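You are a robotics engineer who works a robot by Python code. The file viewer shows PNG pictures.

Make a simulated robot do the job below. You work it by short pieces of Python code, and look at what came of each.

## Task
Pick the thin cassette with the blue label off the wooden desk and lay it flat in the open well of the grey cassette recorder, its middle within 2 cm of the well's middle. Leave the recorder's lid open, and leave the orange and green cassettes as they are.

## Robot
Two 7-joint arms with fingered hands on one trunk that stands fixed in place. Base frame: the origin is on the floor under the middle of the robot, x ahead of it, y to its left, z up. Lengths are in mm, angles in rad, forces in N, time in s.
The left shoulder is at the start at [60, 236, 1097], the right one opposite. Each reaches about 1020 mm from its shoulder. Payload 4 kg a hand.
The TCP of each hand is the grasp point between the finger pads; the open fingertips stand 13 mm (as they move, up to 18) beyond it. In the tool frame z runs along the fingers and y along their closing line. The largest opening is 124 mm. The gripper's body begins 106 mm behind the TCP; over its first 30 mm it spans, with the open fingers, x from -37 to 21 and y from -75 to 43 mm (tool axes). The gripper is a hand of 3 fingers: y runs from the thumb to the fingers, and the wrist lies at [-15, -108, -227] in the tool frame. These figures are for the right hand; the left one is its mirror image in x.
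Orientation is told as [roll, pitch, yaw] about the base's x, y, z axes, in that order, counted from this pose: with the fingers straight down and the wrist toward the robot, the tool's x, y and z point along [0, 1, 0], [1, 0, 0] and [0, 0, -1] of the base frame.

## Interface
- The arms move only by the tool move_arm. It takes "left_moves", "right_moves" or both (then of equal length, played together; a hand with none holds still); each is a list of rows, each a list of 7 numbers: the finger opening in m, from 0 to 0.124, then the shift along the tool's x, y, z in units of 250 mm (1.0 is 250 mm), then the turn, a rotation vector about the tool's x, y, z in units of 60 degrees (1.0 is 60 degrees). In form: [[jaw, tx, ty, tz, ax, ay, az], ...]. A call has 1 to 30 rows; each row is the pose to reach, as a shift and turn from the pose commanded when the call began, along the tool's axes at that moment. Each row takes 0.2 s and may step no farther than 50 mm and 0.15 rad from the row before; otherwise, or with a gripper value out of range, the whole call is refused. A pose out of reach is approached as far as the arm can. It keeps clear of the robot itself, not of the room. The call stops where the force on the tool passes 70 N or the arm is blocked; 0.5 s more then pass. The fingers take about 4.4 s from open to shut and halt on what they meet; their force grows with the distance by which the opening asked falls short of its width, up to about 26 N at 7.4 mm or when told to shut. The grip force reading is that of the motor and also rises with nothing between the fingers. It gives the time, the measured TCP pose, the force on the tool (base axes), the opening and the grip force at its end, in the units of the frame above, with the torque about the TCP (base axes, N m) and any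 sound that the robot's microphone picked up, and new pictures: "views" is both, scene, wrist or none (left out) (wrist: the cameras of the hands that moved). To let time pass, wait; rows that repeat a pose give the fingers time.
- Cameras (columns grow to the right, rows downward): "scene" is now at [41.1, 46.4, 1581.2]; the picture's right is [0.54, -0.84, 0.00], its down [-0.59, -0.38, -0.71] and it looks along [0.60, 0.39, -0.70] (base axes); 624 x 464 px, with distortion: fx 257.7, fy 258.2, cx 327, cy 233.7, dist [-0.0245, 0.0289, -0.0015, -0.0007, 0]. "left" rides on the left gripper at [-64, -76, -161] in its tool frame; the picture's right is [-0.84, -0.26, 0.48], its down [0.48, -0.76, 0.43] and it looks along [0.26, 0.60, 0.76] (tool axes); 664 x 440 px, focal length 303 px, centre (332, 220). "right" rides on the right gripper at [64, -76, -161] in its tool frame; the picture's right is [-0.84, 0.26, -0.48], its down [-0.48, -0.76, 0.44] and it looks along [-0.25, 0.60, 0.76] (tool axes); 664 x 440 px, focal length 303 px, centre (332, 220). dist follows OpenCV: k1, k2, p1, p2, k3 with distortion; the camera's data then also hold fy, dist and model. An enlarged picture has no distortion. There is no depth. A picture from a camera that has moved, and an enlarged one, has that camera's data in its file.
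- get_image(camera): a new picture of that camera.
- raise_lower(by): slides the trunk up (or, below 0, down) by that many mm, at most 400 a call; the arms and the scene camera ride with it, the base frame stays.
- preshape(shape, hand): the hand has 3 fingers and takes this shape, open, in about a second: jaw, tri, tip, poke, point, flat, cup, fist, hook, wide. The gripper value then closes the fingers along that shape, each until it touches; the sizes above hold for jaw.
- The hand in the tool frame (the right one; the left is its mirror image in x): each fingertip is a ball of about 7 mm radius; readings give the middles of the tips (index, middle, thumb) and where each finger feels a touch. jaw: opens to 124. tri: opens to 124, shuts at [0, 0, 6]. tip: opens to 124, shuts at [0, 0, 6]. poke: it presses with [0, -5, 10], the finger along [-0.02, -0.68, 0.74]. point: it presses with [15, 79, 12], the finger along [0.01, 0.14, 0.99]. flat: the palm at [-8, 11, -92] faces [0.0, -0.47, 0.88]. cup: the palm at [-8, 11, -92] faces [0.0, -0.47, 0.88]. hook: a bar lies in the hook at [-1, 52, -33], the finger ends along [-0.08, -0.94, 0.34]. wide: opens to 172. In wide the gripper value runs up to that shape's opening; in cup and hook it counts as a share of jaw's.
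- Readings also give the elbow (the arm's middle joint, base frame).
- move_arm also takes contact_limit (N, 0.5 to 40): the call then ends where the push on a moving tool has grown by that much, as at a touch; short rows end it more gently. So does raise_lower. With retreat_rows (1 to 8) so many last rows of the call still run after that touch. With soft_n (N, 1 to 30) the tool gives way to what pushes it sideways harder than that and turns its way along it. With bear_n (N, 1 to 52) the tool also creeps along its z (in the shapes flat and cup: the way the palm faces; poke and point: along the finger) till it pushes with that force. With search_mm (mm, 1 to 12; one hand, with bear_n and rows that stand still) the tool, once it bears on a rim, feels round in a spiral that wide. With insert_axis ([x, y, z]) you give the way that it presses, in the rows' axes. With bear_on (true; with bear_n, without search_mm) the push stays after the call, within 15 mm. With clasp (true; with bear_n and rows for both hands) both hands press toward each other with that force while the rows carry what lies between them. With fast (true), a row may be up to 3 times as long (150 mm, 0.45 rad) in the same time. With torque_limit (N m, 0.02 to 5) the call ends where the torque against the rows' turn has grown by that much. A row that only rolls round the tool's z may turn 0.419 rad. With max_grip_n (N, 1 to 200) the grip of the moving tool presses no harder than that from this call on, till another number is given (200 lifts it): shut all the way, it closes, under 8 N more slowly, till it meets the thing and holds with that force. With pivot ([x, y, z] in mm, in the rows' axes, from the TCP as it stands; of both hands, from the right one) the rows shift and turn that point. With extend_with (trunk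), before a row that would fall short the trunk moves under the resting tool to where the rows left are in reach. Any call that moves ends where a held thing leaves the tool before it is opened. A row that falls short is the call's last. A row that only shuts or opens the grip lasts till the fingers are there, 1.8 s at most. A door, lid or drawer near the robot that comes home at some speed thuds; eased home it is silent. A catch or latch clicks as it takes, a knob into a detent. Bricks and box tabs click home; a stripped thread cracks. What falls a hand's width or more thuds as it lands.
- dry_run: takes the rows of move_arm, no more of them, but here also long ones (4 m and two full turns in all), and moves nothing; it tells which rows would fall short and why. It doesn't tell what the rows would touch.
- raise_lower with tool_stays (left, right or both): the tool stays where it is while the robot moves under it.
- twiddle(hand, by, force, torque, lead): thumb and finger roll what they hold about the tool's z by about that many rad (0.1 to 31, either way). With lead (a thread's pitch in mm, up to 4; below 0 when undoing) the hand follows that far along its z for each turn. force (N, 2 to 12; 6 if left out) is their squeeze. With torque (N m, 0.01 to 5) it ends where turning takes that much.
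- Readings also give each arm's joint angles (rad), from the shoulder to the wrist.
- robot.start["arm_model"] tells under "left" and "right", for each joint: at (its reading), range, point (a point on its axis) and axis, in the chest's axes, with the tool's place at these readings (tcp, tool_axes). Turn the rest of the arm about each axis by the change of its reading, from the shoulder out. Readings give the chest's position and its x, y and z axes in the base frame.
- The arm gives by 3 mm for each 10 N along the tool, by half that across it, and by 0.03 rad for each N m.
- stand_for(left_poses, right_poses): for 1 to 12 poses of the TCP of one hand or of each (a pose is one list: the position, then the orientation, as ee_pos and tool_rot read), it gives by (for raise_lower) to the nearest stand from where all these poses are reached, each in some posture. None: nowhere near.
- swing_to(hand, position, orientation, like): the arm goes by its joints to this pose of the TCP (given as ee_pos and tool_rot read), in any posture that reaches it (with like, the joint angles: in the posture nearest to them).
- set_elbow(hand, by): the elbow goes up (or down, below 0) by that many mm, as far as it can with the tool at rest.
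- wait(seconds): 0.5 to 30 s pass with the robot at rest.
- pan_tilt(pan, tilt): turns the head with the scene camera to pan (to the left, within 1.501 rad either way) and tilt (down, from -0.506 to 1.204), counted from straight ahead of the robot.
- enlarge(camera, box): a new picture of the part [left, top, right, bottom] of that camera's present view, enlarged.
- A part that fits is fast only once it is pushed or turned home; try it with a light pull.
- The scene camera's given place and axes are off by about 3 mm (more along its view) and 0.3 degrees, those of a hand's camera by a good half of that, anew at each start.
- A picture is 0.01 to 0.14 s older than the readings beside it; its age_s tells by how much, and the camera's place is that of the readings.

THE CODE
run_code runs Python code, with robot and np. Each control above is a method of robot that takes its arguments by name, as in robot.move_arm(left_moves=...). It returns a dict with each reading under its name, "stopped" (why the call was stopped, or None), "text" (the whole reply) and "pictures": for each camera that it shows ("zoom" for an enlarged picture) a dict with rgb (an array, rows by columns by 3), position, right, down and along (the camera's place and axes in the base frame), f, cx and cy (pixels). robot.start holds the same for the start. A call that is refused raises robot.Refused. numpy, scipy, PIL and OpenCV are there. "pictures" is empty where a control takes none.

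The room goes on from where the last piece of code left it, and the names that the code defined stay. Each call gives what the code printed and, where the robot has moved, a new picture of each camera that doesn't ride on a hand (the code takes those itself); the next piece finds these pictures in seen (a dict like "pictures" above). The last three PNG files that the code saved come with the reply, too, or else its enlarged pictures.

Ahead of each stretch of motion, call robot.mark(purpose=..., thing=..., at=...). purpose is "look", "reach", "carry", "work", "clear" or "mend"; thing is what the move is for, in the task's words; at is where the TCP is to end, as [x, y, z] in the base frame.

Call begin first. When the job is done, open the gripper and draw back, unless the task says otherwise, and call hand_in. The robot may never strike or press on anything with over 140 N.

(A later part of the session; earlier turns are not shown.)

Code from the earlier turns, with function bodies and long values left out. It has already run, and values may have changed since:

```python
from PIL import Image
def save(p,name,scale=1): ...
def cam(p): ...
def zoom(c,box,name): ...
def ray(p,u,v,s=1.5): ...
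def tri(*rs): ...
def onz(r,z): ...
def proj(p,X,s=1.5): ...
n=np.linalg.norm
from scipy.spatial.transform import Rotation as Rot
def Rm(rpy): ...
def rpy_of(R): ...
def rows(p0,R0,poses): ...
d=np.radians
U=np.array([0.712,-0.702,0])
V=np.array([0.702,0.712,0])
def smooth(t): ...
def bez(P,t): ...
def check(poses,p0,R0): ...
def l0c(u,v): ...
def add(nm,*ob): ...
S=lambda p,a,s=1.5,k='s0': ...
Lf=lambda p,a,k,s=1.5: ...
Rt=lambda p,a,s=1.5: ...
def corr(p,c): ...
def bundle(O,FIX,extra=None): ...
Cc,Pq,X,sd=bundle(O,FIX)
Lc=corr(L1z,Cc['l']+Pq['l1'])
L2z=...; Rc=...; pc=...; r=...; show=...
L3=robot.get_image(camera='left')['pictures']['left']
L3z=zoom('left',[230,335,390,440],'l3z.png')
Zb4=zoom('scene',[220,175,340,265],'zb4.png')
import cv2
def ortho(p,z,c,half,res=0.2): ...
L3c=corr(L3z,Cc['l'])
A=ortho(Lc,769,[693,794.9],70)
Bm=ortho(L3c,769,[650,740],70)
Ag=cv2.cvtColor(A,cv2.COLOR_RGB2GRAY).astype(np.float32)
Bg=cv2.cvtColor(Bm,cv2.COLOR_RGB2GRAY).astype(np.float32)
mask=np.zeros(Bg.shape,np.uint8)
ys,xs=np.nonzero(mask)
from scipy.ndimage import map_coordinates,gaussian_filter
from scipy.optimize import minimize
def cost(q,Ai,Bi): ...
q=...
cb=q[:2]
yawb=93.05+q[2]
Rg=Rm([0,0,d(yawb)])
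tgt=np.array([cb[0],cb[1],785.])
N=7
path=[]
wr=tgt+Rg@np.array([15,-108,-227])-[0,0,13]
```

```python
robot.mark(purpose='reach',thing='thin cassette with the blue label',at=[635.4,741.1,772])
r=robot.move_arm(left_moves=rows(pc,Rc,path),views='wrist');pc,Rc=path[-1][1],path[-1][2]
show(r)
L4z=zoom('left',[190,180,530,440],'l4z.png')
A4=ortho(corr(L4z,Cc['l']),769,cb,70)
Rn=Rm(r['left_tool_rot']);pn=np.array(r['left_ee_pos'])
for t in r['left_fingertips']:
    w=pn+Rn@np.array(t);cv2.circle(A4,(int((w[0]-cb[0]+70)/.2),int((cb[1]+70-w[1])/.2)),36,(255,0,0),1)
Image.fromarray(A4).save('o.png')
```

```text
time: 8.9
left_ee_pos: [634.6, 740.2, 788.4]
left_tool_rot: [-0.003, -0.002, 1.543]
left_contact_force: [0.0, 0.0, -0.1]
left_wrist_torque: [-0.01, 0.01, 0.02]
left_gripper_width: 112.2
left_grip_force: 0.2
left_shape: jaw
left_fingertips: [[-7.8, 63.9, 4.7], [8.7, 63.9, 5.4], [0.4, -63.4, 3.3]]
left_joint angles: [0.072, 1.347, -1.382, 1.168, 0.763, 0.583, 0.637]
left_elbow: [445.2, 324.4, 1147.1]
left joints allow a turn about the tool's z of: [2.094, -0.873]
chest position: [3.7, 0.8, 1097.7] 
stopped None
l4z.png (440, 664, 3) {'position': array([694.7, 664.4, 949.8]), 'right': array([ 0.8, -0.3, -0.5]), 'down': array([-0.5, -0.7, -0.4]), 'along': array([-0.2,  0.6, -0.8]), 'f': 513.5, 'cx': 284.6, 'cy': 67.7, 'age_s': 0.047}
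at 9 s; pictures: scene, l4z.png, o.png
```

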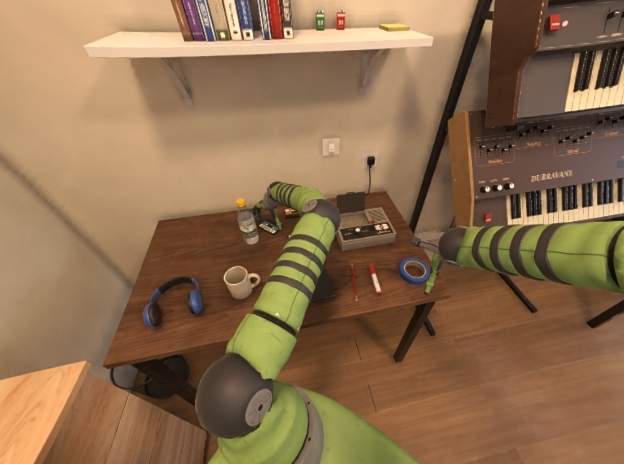

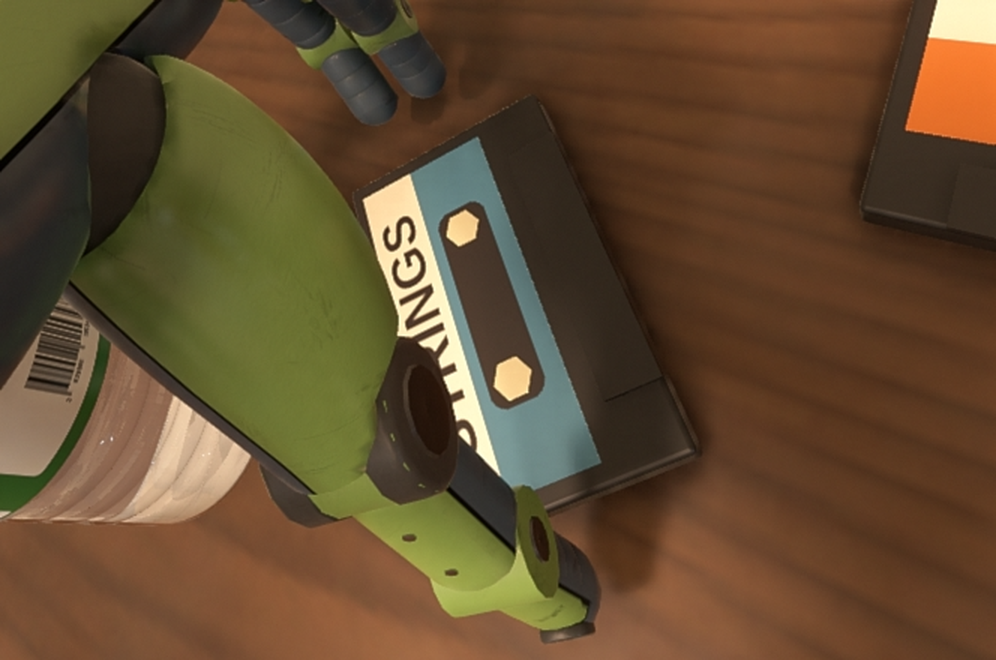

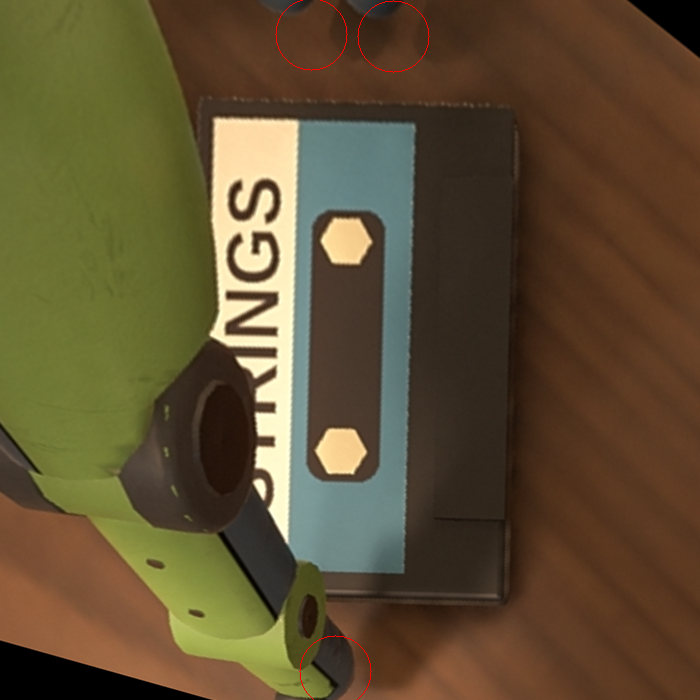

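```python
pn=np.array(r['left_ee_pos'])
path=[(114,pc+[1.0,1.0,-dz],Rc) for dz in (4,8,11,13,14.3,15.3,16.1,16.9,17.7,18.5,19.3,20)]
r=robot.move_arm(left_moves=rows(pc,Rc,path),contact_limit=3,views='wrist')
show(r)
L5z=zoom('left',[190,180,530,440],'l5z.png')
Zb5=zoom('scene',[245,203,293,239],'zb5.png')
```

```text
time: 11.5
left_ee_pos: [634.7, 741.6, 772.8]
left_tool_rot: [-0.003, -0.006, 1.542]
left_contact_force: [-1.0, 0.1, 0.9]
left_wrist_torque: [0.1, -0.01, 0.0]
left_gripper_width: 112.1
left_grip_force: 0.1
left_shape: jaw
left_fingertips: [[-7.8, 63.9, 4.7], [8.7, 63.9, 5.4], [0.4, -63.4, 3.3]]
left_touch: [-, [11.8, 64.6, 12.7], -]
left_joint angles: [0.087, 1.372, -1.375, 1.15, 0.763, 0.571, 0.654]
left_elbow: [445.1, 330.1, 1139.0]
left joints allow a turn about the tool's z of: [2.094, -0.698]
chest position: [3.6, 0.8, 1097.7]
stopped in row 11 (left hand): the force on the tool changed by as much as was asked; the commanded pose now lies on the row's line, as far along as the tool got 
stopped stopped in row 11 (left hand): the force on the tool changed by as much as was asked; the commanded pose now lies on the row's line, as far along as the tool got
l5z.png (440, 664, 3) {'position': array([696.7, 664.3, 933.9]), 'right': array([ 0.8, -0.3, -0.5]), 'down': array([-0.5, -0.7, -0.4]), 'along': array([-0.2,  0.6, -0.8]), 'f': 513.5, 'cx': 284.6, 'cy': 67.7, 'age_s': 0.033}
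zb5.png (458, 624, 3) {'position': array([  42.4,   46.1, 1580.8]), 'right': array([ 0.5, -0.8, -0. ]), 'down': array([-0.6, -0.4, -0.7]), 'along': array([ 0.6,  0.4, -0.7]), 'f': 3279.9, 'cx': 1050.8, 'cy': 390.1, 'age_s': 0.035}
at 12 s; pictures: scene, l5z.png, zb5.png
```

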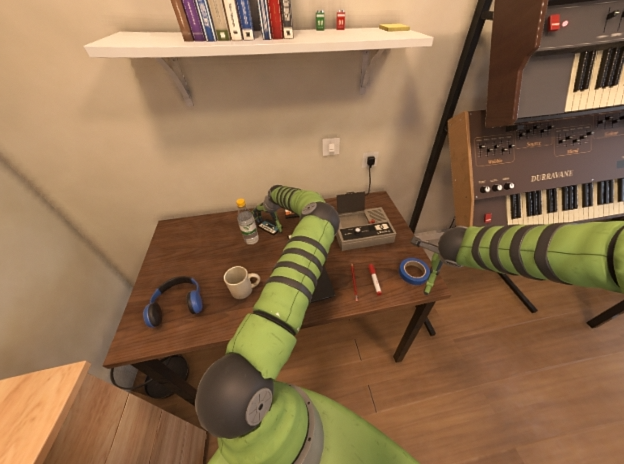

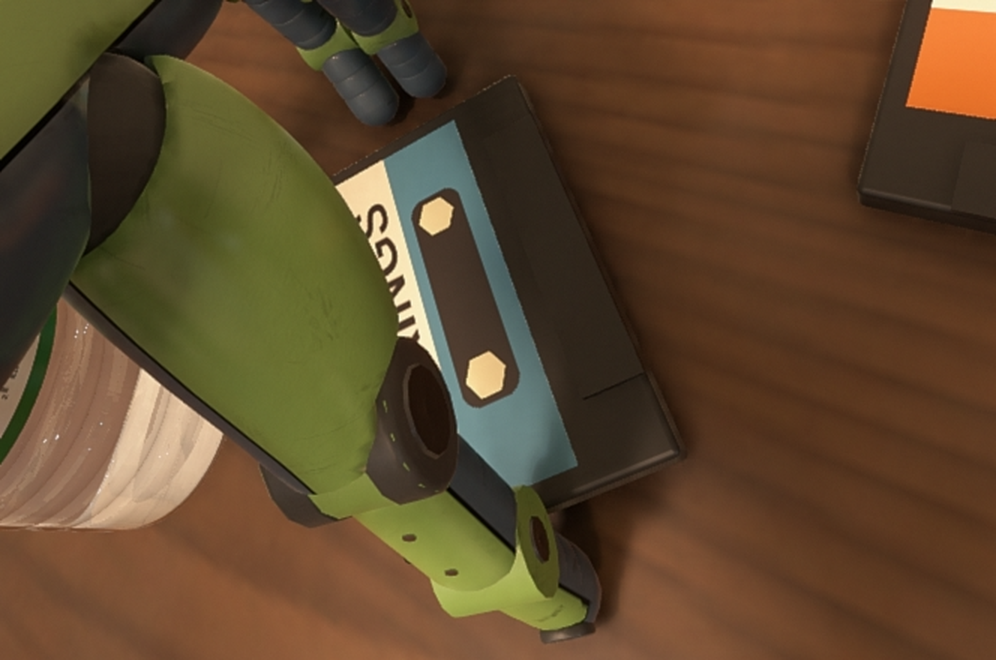

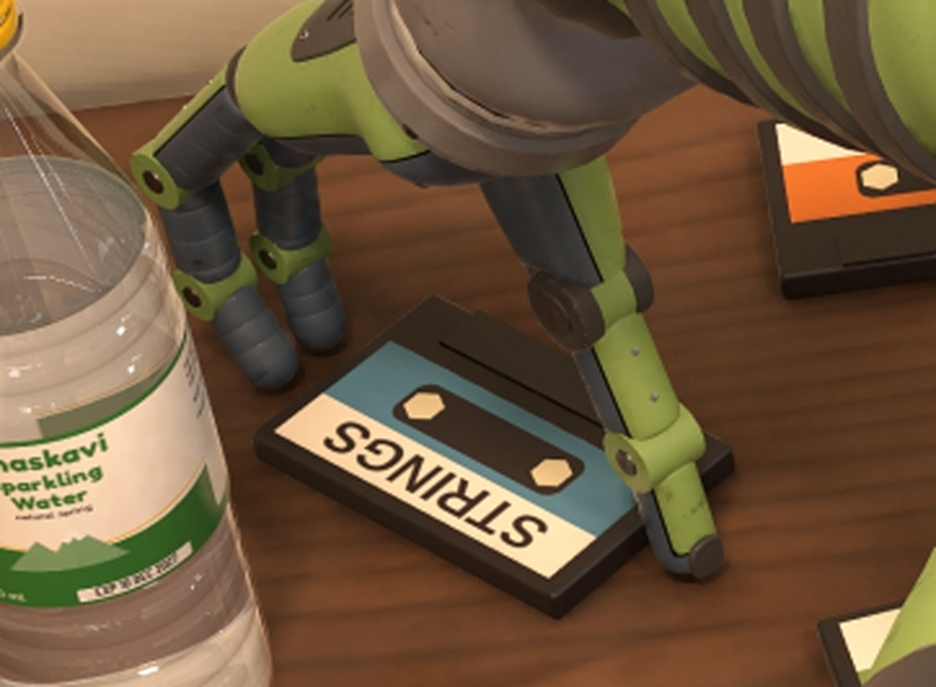

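```python
r=robot.move_arm(left_moves=[[0.088,0,0,0,0,0,0]],max_grip_n=12,views='wrist')
show(r)
L6z=zoom('left',[190,180,530,440],'l6z.png')
Zb6=zoom('scene',[245,203,293,239],'zb6.png')
```

```text
time: 12.8
left_ee_pos: [634.7, 741.7, 773.0]
left_tool_rot: [-0.003, -0.006, 1.542]
left_contact_force: [0.5, 0.5, 1.5]
left_mean force: [0.02, 0.32, 1.64]
left_wrist_torque: [0.09, 0.04, 0.0]
left_gripper_width: 93.3
left_grip_force: 11.8
left_shape: jaw
left_fingertips: [[-8.0, 53.0, 5.2], [8.3, 52.9, 5.0], [0.4, -57.9, 4.2]]
left_touch: [[-8.2, 47.8, 4.7], [9.8, 49.3, 7.9], [1.4, -51.9, 3.0]]
left_joint angles: [0.089, 1.37, -1.375, 1.15, 0.763, 0.572, 0.653]
left_elbow: [446.3, 327.6, 1139.2]
left joints allow a turn about the tool's z of: [2.094, -0.698]
chest position: [3.6, 0.8, 1097.7] 
stopped None
l6z.png (440, 664, 3) {'position': array([696.7, 664.6, 934.1]), 'right': array([ 0.8, -0.3, -0.5]), 'down': array([-0.5, -0.7, -0.4]), 'along': array([-0.2,  0.6, -0.8]), 'f': 513.5, 'cx': 284.6, 'cy': 67.7, 'age_s': 0.029}
zb6.png (458, 624, 3) {'position': array([  42.4,   46.2, 1580.9]), 'right': array([ 0.5, -0.8, -0. ]), 'down': array([-0.6, -0.4, -0.7]), 'along': array([ 0.6,  0.4, -0.7]), 'f': 3279.9, 'cx': 1050.8, 'cy': 390.1, 'age_s': 0.031}
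at 13 s; pictures: scene, l6z.png, zb6.png
```

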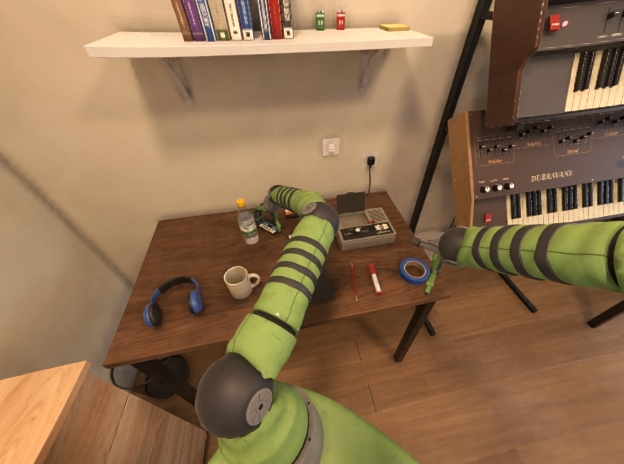

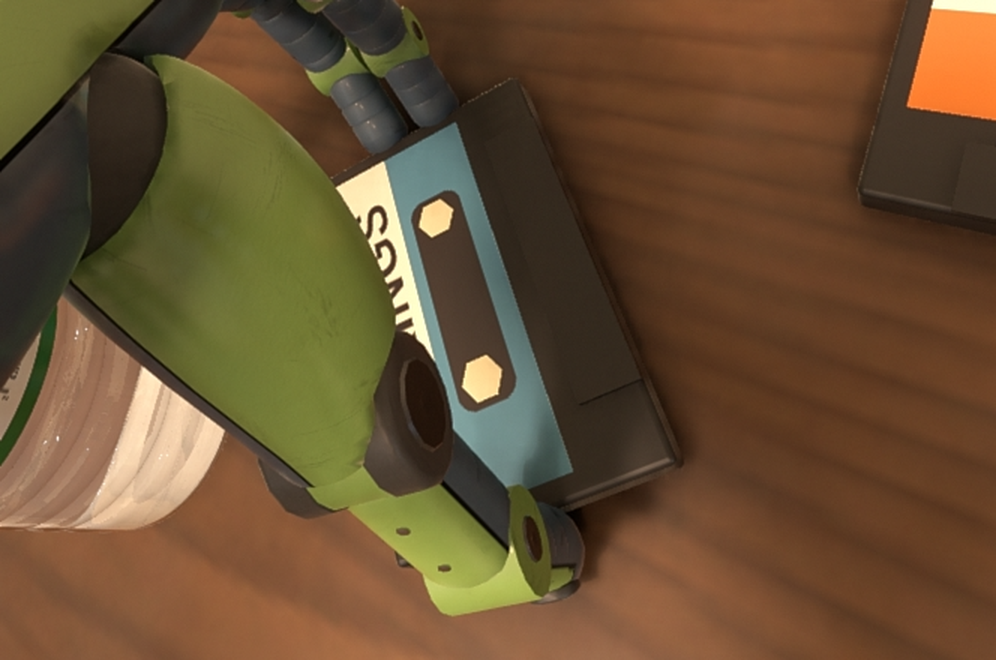

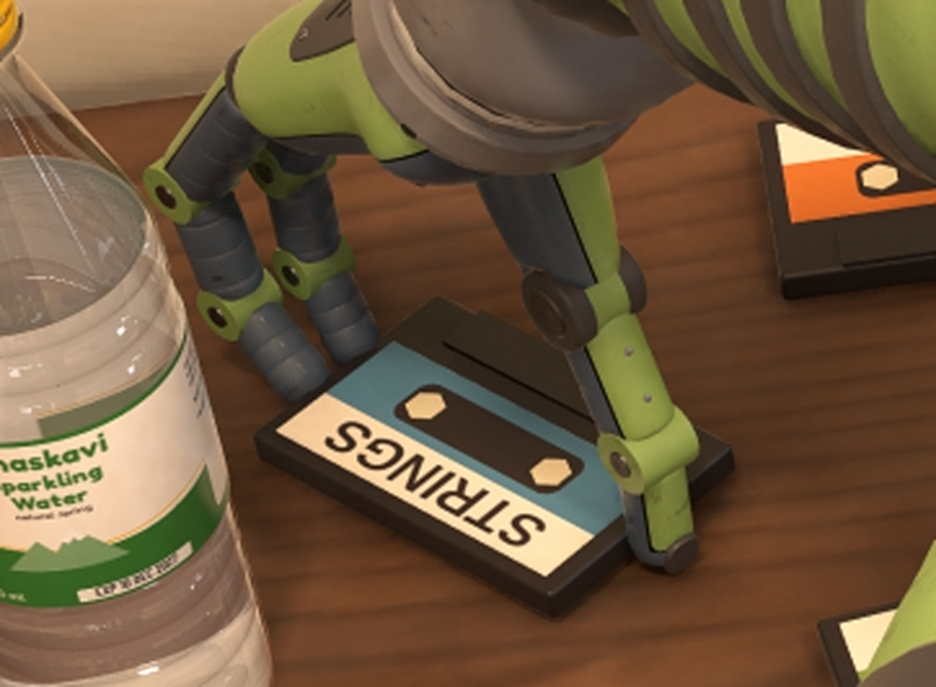

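```python
pc=np.array(r['left_ee_pos']);Rc=Rm(r['left_tool_rot']);pg,Rgr=pc.copy(),Rc.copy()
def UV(u,v,z): return U*u+V*v+np.array([0,0,z])
robot.mark(purpose='carry',thing='thin cassette with the blue label',at=[836,415,826])
path=[(88,pc+np.array([3,-4,0])*s*s+[0,0,32*s],Rc) for s in (0.1,0.35,0.7,1)]
r=robot.move_arm(left_moves=rows(pc,Rc,path),views='wrist');pc=path[-1][1]
show(r)
L7z=zoom('left',[190,180,530,440],'l7z.png')
Zb7=zoom('scene',[245,198,293,234],'zb7.png')
```

```text
time: 14.1
left_ee_pos: [637.2, 735.8, 803.4]
left_tool_rot: [-0.003, -0.001, 1.543]
left_contact_force: [0.6, -0.2, -0.4]
left_wrist_torque: [0.01, 0.0, 0.03]
left_gripper_width: 88.1
left_grip_force: 0.0
left_shape: jaw
left_fingertips: [[-8.2, 50.9, 5.0], [9.6, 51.2, 5.1], [-0.2, -51.3, 4.4]]
left_joint angles: [0.054, 1.328, -1.389, 1.171, 0.742, 0.602, 0.648]
left_elbow: [444.7, 321.8, 1158.5]
left joints allow a turn about the tool's z of: [2.094, -0.873]
chest position: [3.7, 0.8, 1097.7]
stopped in row 4 (left hand): the held thing left the tool; the commanded pose is now the measured one 
stopped stopped in row 4 (left hand): the held thing left the tool; the commanded pose is now the measured one
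l7z.png (440, 664, 3) {'position': array([699.1, 660.9, 965.7]), 'right': array([ 0.8, -0.3, -0.5]), 'down': array([-0.5, -0.7, -0.4]), 'along': array([-0.2,  0.6, -0.8]), 'f': 513.5, 'cx': 284.6, 'cy': 67.7, 'age_s': 0.053}
zb7.png (458, 624, 3) {'position': array([  42.5,   46.1, 1580.8]), 'right': array([ 0.5, -0.8, -0. ]), 'down': array([-0.6, -0.4, -0.7]), 'along': array([ 0.6,  0.4, -0.7]), 'f': 3287.3, 'cx': 1052.5, 'cy': 454.2, 'age_s': 0.054}
at 14 s; pictures: scene, l7z.png, zb7.png
```

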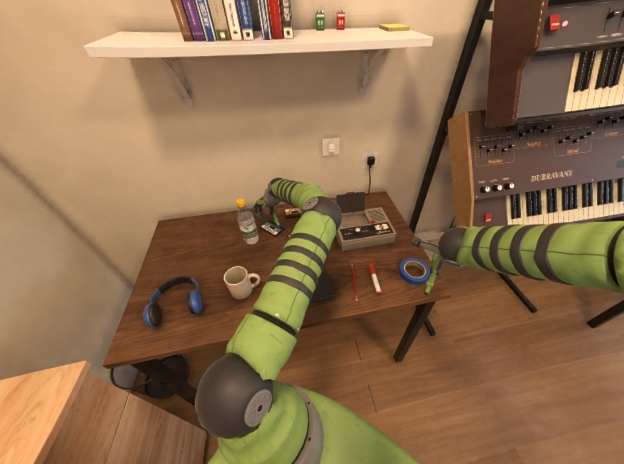

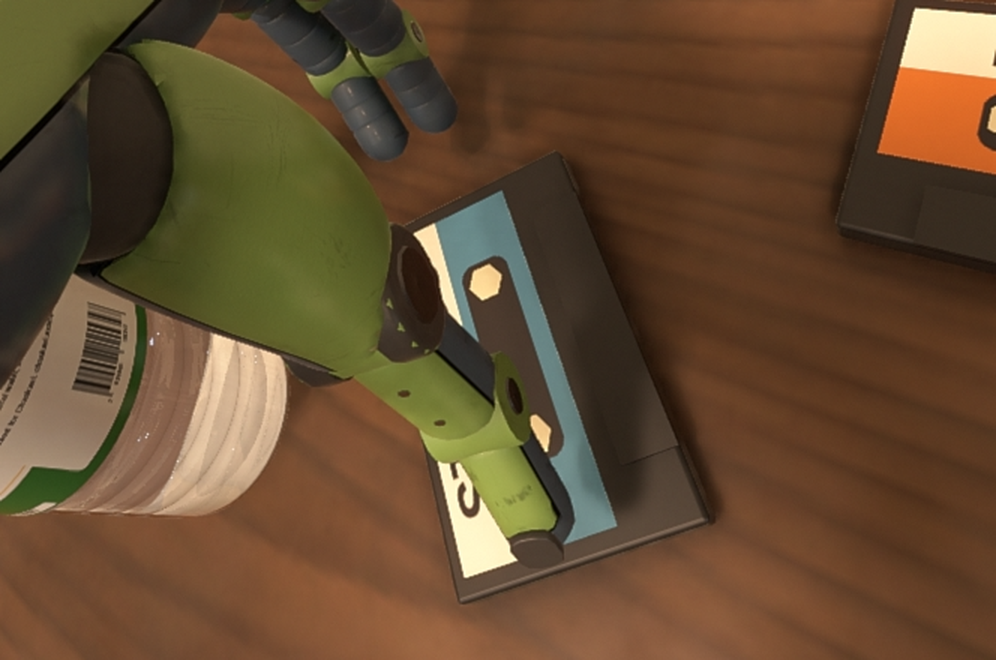

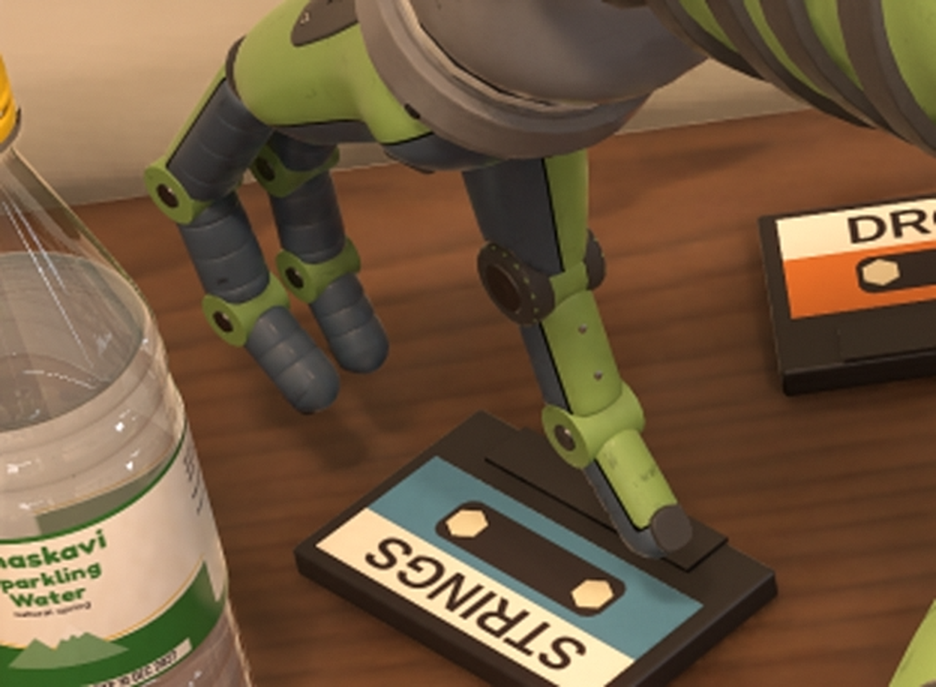

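```python
pn=np.array(r['left_ee_pos']);Rn=Rm(r['left_tool_rot'])
def toolplane(p,a,pt,Rt_,x):
    o,dd=ray(p,*a);o=Rt_.T@(o-pt);dd=Rt_.T@dd;return o+dd*(x-o[0])/dd[0]
p5=np.array([634.7,741.6,772.8])
for nm,Z,L,pt,Rt_,sc,hc in [('112',Zb5,L5z,p5,Rgr,dict(mcp=(553,306),ip=(625,461),nail=(706,557),s1=(635,352),s2=(654,397),dip=(192,294),pip=(153,180)),dict(mcp=(430,409),ip=(540,538),nail=(567,631),s1=(409,538),s2=(451,572))),
    ('grip',Zb6,L6z,pg,Rgr,dict(mcp=(546,306),ip=(622,464),nail=(680,554),s1=(628,352),s2=(647,398),dip=(214,314),pip=(166,192)),dict(mcp=(426,404),ip=(533,538),nail=(556,592),s1=(403,531),s2=(444,568))),
    ('88',Zb7,L7z,pn,Rn,dict(mcp=(501,285),ip=(564,436),nail=(670,528),s1=(582,328),s2=(598,376),dip=(222,319),pip=(166,194)),dict(mcp=(420,283),ip=(516,394),nail=(536,548),s1=(404,393),s2=(440,423)))]:
    print(nm)
    Zc_=corr(Z,Cc['s']+Pq['s1']);Lc_=corr(L,Cc['l'])
    for k in ('s1','s2','nail'):
        x,e=tri(ray(Zc_,*sc[k]),ray(Lc_,*hc[k]));print(' ',k,Rt_.T@(x-pt),e)
    for k,w in (('mcp',12),('ip',10)): print(' ',k,toolplane(Zc_,sc[k],pt,Rt_,w-6),toolplane(Lc_,hc[k],pt,Rt_,-w-6))
    for k in ('dip','pip'): print(' ',k,toolplane(Zc_,sc[k],pt,Rt_,18))
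A7=ortho(corr(L7z,Cc['l']),769,cb,70);A6=ortho(corr(L6z,Cc['l']),769,cb,70)
Image.fromarray(np.hstack([A6,A7])).save('o.png')
Image.fromarray(np.hstack([cv2.resize(Z['rgb'][y:y+200,330:510],None,fx=3,fy=3,interpolation=cv2.INTER_CUBIC) for Z,y in ((Zb5,210),(Zb6,210),(Zb7,200))])).save('th.png')
Zb8=zoom('scene',[256,216,288,240],'zb8.png')
```

```text
112
  s1 [ -2.6 -55.5 -50.7] [0.2, 0.2]
  s2 [ -2.1 -60.  -39.4] [0.3, 0.3]
  nail [ -0.1 -70.5   5.1] [0.2, 0.2]
  mcp [  6.  -40.3 -63.5] [-18.  -45.1 -65.2]
  ip [  4.  -52.7 -19.9] [-16.  -59.8 -35.4]
  dip [ 18.   76.1 -17.2]
  pip [ 18.   79.8 -51.6]
grip
  s1 [ -1.8 -54.2 -50.4] [0.3, 0.3]
  s2 [ -1.  -59.  -39.2] [0.4, 0.4]
  nail [  0.9 -63.5   7.4] [0.8, 0.8]
  mcp [  6.  -37.9 -62.1] [-18.  -44.4 -65.9]
  ip [  4.  -51.5 -18.1] [-16.  -59.7 -38. ]
  dip [ 18.   69.5 -13.9]
  pip [ 18.   75.9 -49.6]
88
  s1 [ -4.5 -33.3 -45. ] [0.6, 0.6]
  s2 [ -3.7 -36.5 -32.6] [0.7, 0.7]
  nail [ -0.4 -55.3   2.7] [0.7, 0.7]
  mcp [  6.  -21.8 -59.2] [-18.  -22.9 -58.3]
  ip [  4.  -30.8 -16.6] [-16.  -34.7 -26. ]
  dip [ 18.   66.2 -15.1]
  pip [ 18.   75.3 -49. ]
zb8.png (458, 624, 3) {'position': array([  42.5,   46.1, 1580.8]), 'right': array([ 0.5, -0.8, -0. ]), 'down': array([-0.6, -0.4, -0.7]), 'along': array([ 0.6,  0.4, -0.7]), 'f': 4036.1, 'cx': 1174.0, 'cy': 317.6, 'age_s': 0.054}
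at 14 s; pictures: o.png, th.png, zb8.png
```

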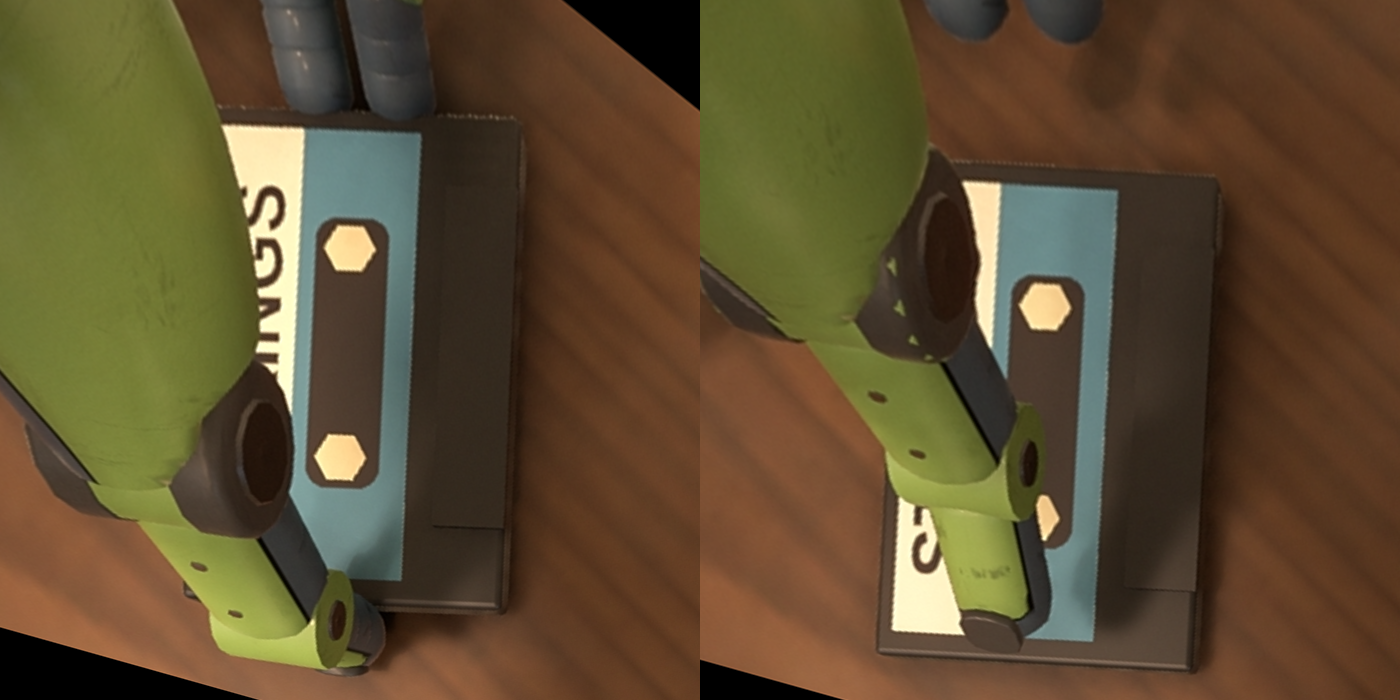

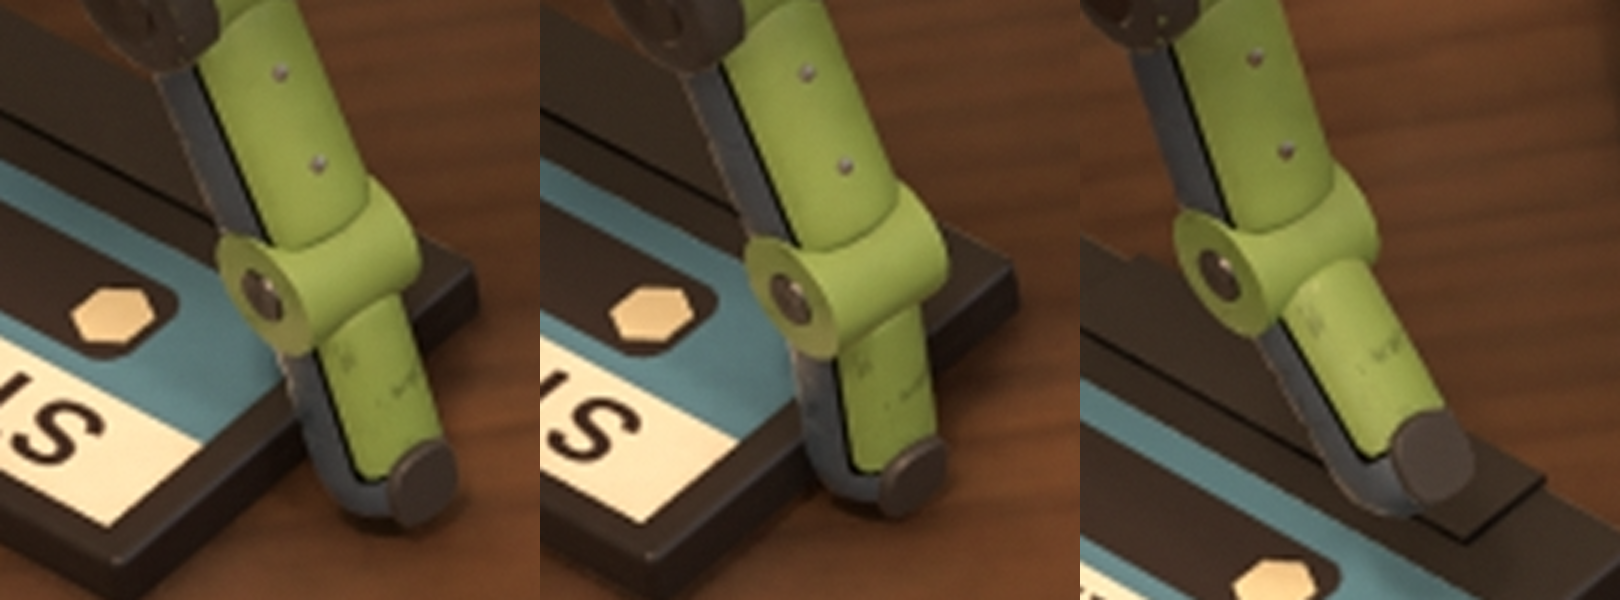

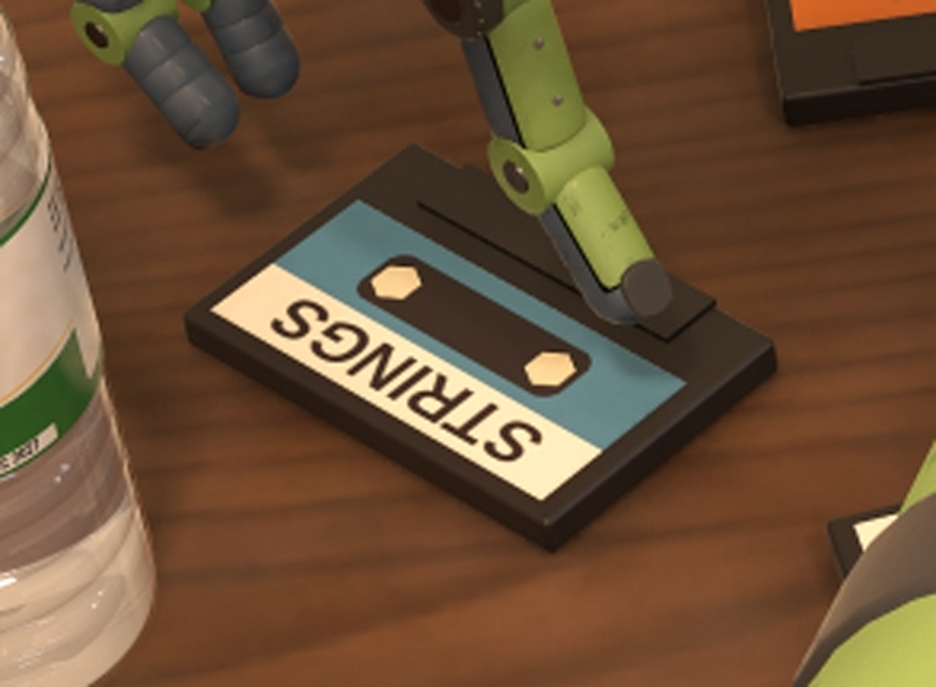

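```python
pc=np.array(r['left_ee_pos']);Rc=Rm(r['left_tool_rot'])
Lc7=corr(L7z,Cc['l']);Z8=corr(Zb8,Cc['s']+Pq['s1'])
h1=onz(ray(Lc7,485,282),769);print(h1,onz(ray(Z8,396,283),769),onz(ray(Z8,550,370),769))
e0,e1=onz(ray(Lc7,502,191),769),onz(ray(Lc7,617,526),769);yawb=np.degrees(np.arctan2(*(e0-e1)[[1,0]]));print(yawb)
ay=np.array([np.cos(d(yawb)),np.sin(d(yawb)),0]);axx=np.array([ay[1],-ay[0],0])
cb3=h1-21.2*ay+1.6*axx;print(cb3)
robot.mark(purpose='mend',thing='thin cassette with the blue label',at=[cb3[0],cb3[1],772])
Rg=Rm([0,0,d(yawb)])
ims=[];TH={}
for jaw,s in ((94,0.3),(98,0.6),(102,0.85)):
    p=pn+(np.array([cb3[0],cb3[1],788])-pn)*s
    r=robot.move_arm(left_moves=rows(pc,Rc,[(jaw,p,Rg)]));pc,Rc=p,Rg
    print(jaw,r['left_gripper_width'],r['left_fingertips'],r['left_ee_pos'],r['time'])
    TH[jaw]=(r,robot.enlarge(camera='left',box=[190,180,530,440])['pictures']['zoom'],robot.enlarge(camera='scene',box=[250,203,298,239])['pictures']['zoom'])
Image.fromarray(np.hstack([cv2.resize(P_['rgb'][120:440,180:420],None,fx=1.5,fy=1.5,interpolation=cv2.INTER_CUBIC) for P_ in [L7z]+[TH[j][1] for j in TH]+[L6z]])).save('th.png')
Image.fromarray(np.hstack([cv2.resize(TH[j][2]['rgb'][60:440,220:500],None,fx=1.8,fy=1.8,interpolation=cv2.INTER_CUBIC) for j in TH])).save('th2.png')
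```

```text
[634.3 749.8 769. ] [634.8 747.9 769. ] [632.3 705.8 769. ]
86.81104692302463
[634.7 728.5 769. ]
94 105.2 [[-7.8, 54.1, 4.6], [9.9, 54.5, 5.6], [-0.5, -56.6, 6.0]] [637.3, 734.2, 798.6] 14.7
98 96.8 [[-8.3, 56.1, 4.8], [9.5, 55.4, 5.4], [0.5, -57.2, 3.6]] [637.2, 731.0, 794.5] 15.7
102 100.9 [[-7.1, 57.8, 4.6], [9.7, 58.0, 5.1], [-0.4, -58.7, 3.8]] [636.4, 730.2, 790.1] 16.4
at 16 s; pictures: scene, th.png, th2.png
```

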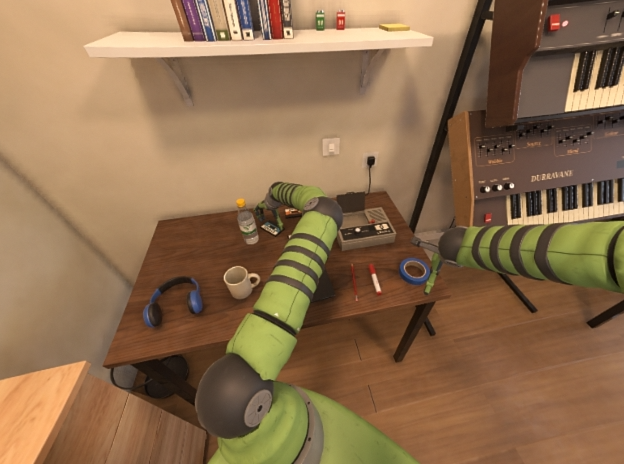

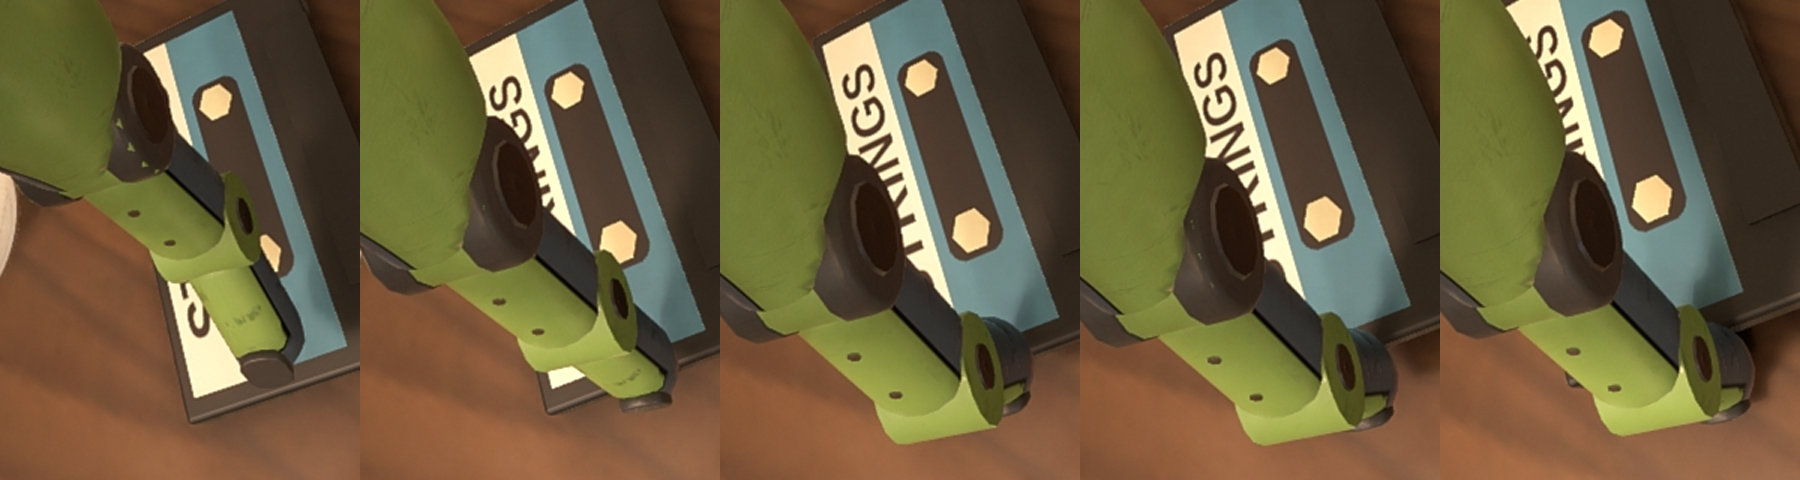

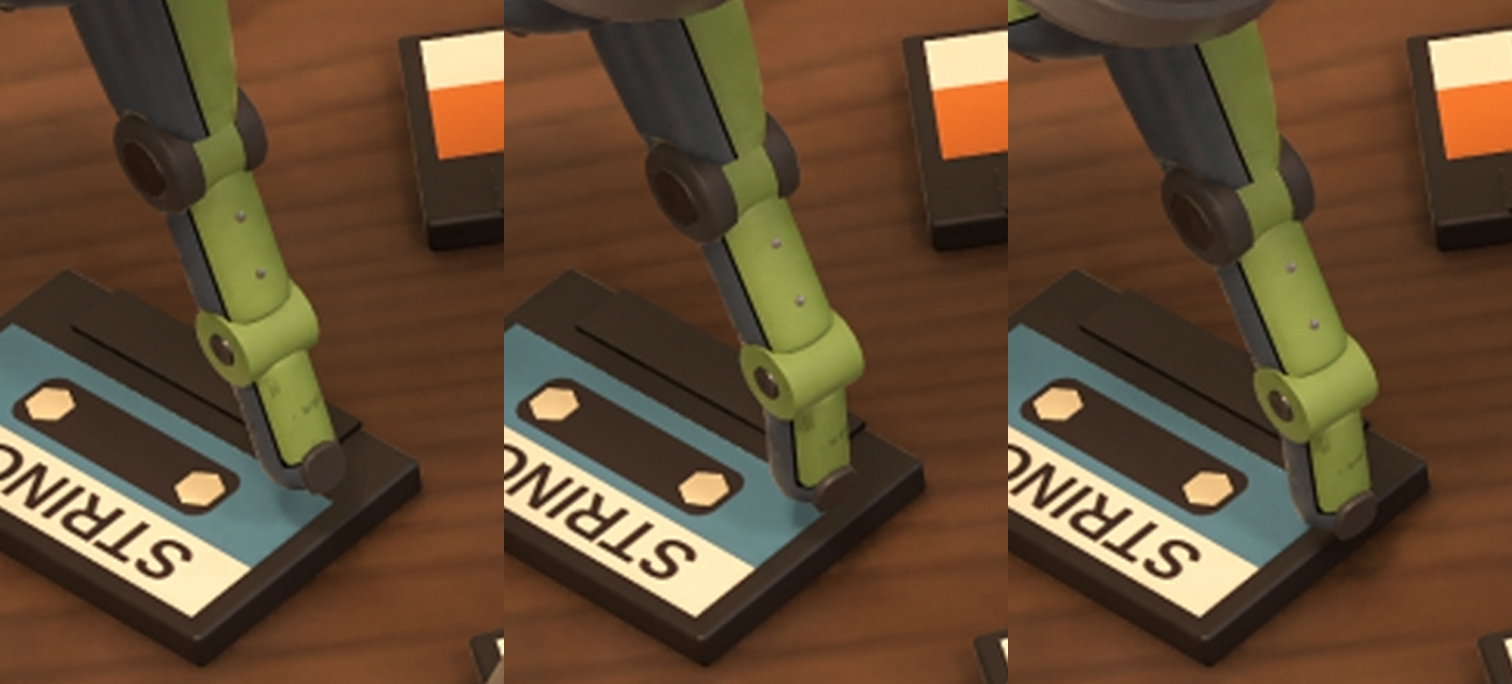

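```python
hc={94:dict(s1=(499,302),s2=(538,331),nail=(646,402)),98:dict(s1=(853,356),s2=(895,395)),102:dict(s1=(1214,360),s2=(1256,398))}
sc={94:dict(s1=(241,216),s2=(260,273),nail=(325,468)),98:dict(s1=(776,243),s2=(800,301),nail=(837,490)),102:dict(s1=(1291,267),s2=(1314,325),nail=(1357,516))}
for i,j in enumerate((94,98,102)):
    rr,L,Z=TH[j];pt=np.array(rr['left_ee_pos']);R_=Rm(rr['left_tool_rot'])
    for k,x in (('s1',-2.6),('s2',-2.0),('nail',0.3)):
        a=sc[j][k];a=(((a[0]-504*i)/1.8+220)*1.5,(a[1]/1.8+60)*1.5)
        o=[toolplane(corr(Z,Cc['s']+Pq['s1']),a,pt,R_,x)]
        if k in hc[j]:
            b=hc[j][k];b=(b[0]-360*(i+1)+270,b[1]+180);o.append(toolplane(corr(L,Cc['l']),b,pt,R_,x))
            xx,e=tri(ray(corr(Z,Cc['s']+Pq['s1']),*a),ray(corr(L,Cc['l']),*b));o+=[R_.T@(xx-pt),e]
        print(j,k,*o)
    print(rr['left_grip_force'])
```

```text
94 s1 [ -2.6 -48.4 -48.5] [ -2.6 -47.9 -47.1] [ -3. -48. -48.] [0.1, 0.1]
94 s2 [ -2.  -51.7 -36.3] [ -2.  -51.4 -35.2] [ -2.3 -51.5 -35.9] [0.1, 0.1]
94 nail [  0.3 -63.3   6.5] [  0.3 -62.4   8.8] [ -0.3 -62.6   7.3] [0.1, 0.1]
0.0
98 s1 [ -2.6 -52.7 -49.8] [ -2.6 -55.6 -52.2] [ -1.6 -54.8 -51.2] [0.6, 0.6]
98 s2 [ -2.  -57.4 -38. ] [ -2.  -60.6 -41.3] [ -0.8 -59.8 -39.8] [0.7, 0.7]
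98 nail [  0.3 -61.3   7.7]
0.0
102 s1 [ -2.6 -54.9 -50.3] [ -2.6 -56.9 -53.7] [ -1.5 -56.4 -51.8] [0.1, 0.1]
102 s2 [ -2.  -59.3 -38.3] [ -2.  -61.7 -42.8] [ -0.6 -61.3 -40.3] [0.2, 0.2]
102 nail [  0.3 -64.8   7.2]
0.0
at 16 s; pictures: none, as the robot has not moved
```

```python
Rg=Rm([0,0,d(yawb)])@Rot.from_rotvec([d(-1.0),0,0]).as_matrix()
xy=[cb3[0]-0.5,cb3[1]-0.3]
path=[(112,xy+[z],Rg) for z in (788.5,786,782,778,775.5,774,773,772.2,771.5,770.8,770.1,769.4,768.7)]
r=robot.move_arm(left_moves=rows(pc,Rc,path),contact_limit=4.5)
show(r)
L9z=zoom('left',[190,180,530,440],'l9z.png')
Zb9=zoom('scene',[247,206,295,242],'zb9.png')
```

```text
time: 19.7
left_ee_pos: [634.6, 729.6, 772.4]
left_tool_rot: [0.003, -0.021, 1.517]
left_contact_force: [-0.1, -0.5, 2.2]
left_wrist_torque: [-0.05, 0.02, 0.0]
left_gripper_width: 111.0
left_grip_force: 0.0
left_shape: jaw
left_fingertips: [[-7.8, 63.1, 4.3], [8.6, 63.3, 5.2], [0.3, -63.3, 4.1]]
left_touch: [-, [11.1, 63.8, 13.0], [0.5, -62.9, 10.1]]
left_joint angles: [0.052, 1.365, -1.356, 1.201, 0.747, 0.525, 0.639]
left_elbow: [448.2, 320.2, 1143.4]
left joints allow a turn about the tool's z of: [2.269, -0.873]
chest position: [3.6, 0.6, 1097.7]
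stopped in row 13 (left hand): the force on the tool changed by as much as was asked; the commanded pose now lies on the row's line, as far along as the tool got 
stopped stopped in row 13 (left hand): the force on the tool changed by as much as was asked; the commanded pose now lies on the row's line, as far along as the tool got
l9z.png (440, 664, 3) {'position': array([696. , 647.4, 932.1]), 'right': array([ 0.8, -0.3, -0.5]), 'down': array([-0.5, -0.7, -0.4]), 'along': array([-0.2,  0.6, -0.7]), 'f': 513.5, 'cx': 284.6, 'cy': 67.7, 'age_s': 0.044}
zb9.png (458, 624, 3) {'position': array([  42.3,   45.9, 1580.8]), 'right': array([ 0.5, -0.8, -0. ]), 'down': array([-0.6, -0.4, -0.7]), 'along': array([ 0.6,  0.4, -0.7]), 'f': 3279.9, 'cx': 1025.4, 'cy': 351.8, 'age_s': 0.046}
at 20 s; pictures: scene, l9z.png, zb9.png
```

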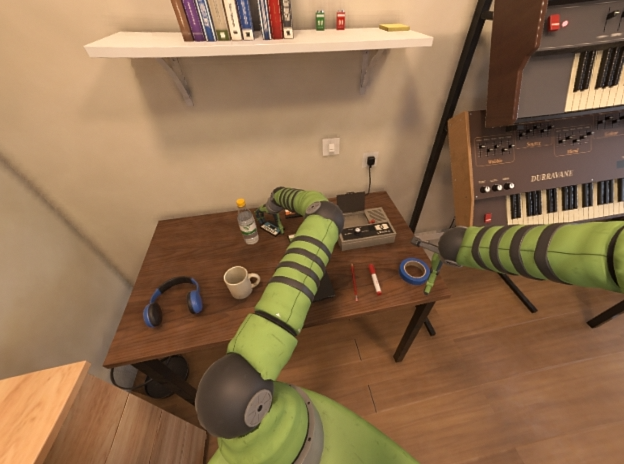

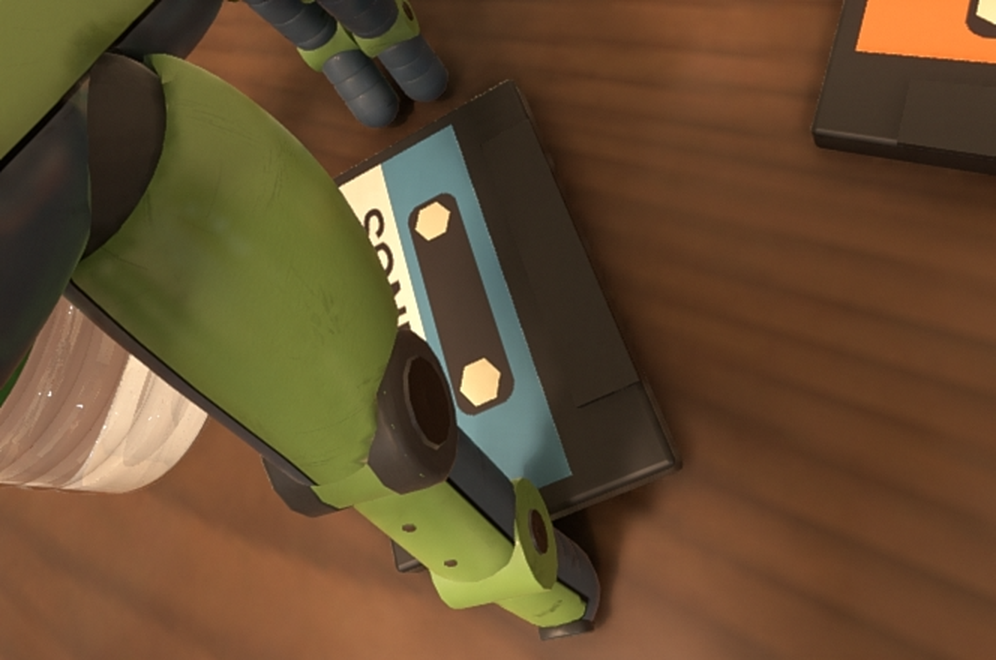

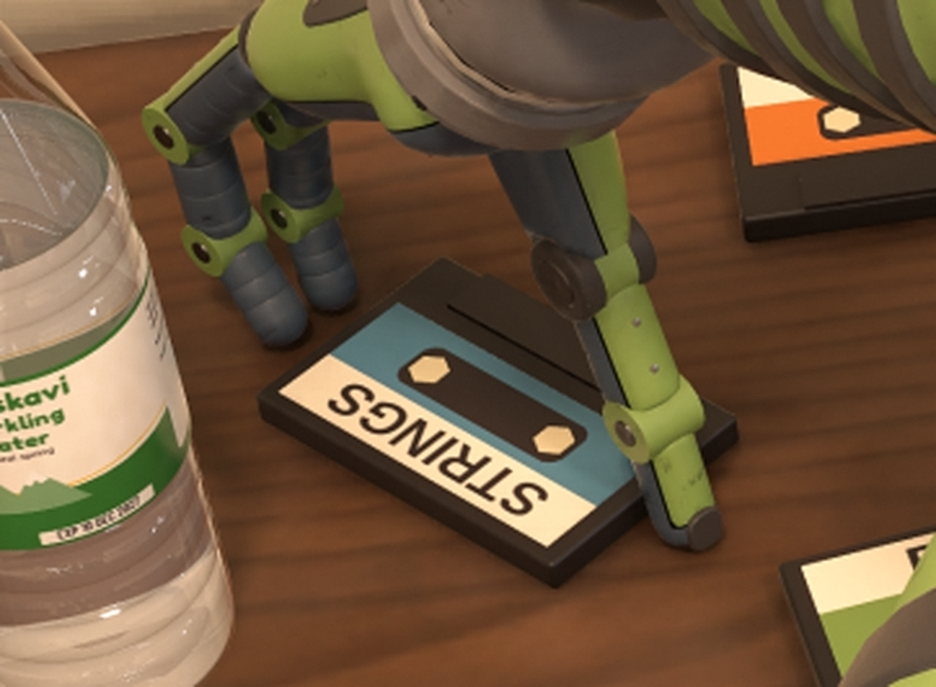

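```python
r=robot.move_arm(left_moves=[[0.096,0,0,0,0,0,0]],max_grip_n=9)
show(r)
L10z=zoom('left',[190,180,530,440],'l10z.png')
Zb10=zoom('scene',[247,206,295,242],'zb10.png')
```

```text
time: 21.0
left_ee_pos: [636.6, 730.5, 772.1]
left_tool_rot: [0.0, -0.014, 1.518]
left_contact_force: [0.9, 0.3, 2.4]
left_mean force: [0.14, -0.95, 3.29]
left_wrist_torque: [-0.16, 0.01, 0.02]
left_gripper_width: 95.5
left_grip_force: 3.5
left_shape: jaw
left_fingertips: [[-8.0, 54.9, 4.4], [9.1, 55.5, 5.2], [-0.3, -55.5, 4.2]]
left_touch: [[-8.4, 50.0, 4.6], [9.0, 49.9, 4.5], [-0.9, -55.2, 7.4]]
left_joint angles: [0.054, 1.361, -1.354, 1.199, 0.747, 0.531, 0.639]
left_elbow: [449.5, 317.4, 1148.7]
left joints allow a turn about the tool's z of: [2.269, -0.873]
chest position: [3.6, 0.7, 1097.7] 
stopped None
l10z.png (440, 664, 3) {'position': array([696.2, 648.4, 932.2]), 'right': array([ 0.8, -0.3, -0.5]), 'down': array([-0.5, -0.7, -0.4]), 'along': array([-0.2,  0.6, -0.8]), 'f': 513.5, 'cx': 284.6, 'cy': 67.7, 'age_s': 0.041}
zb10.png (458, 624, 3) {'position': array([  42.4,   46. , 1580.8]), 'right': array([ 0.5, -0.8, -0. ]), 'down': array([-0.6, -0.4, -0.7]), 'along': array([ 0.6,  0.4, -0.7]), 'f': 3279.9, 'cx': 1025.4, 'cy': 351.8, 'age_s': 0.042}
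at 21 s; pictures: scene, l10z.png, zb10.png
```

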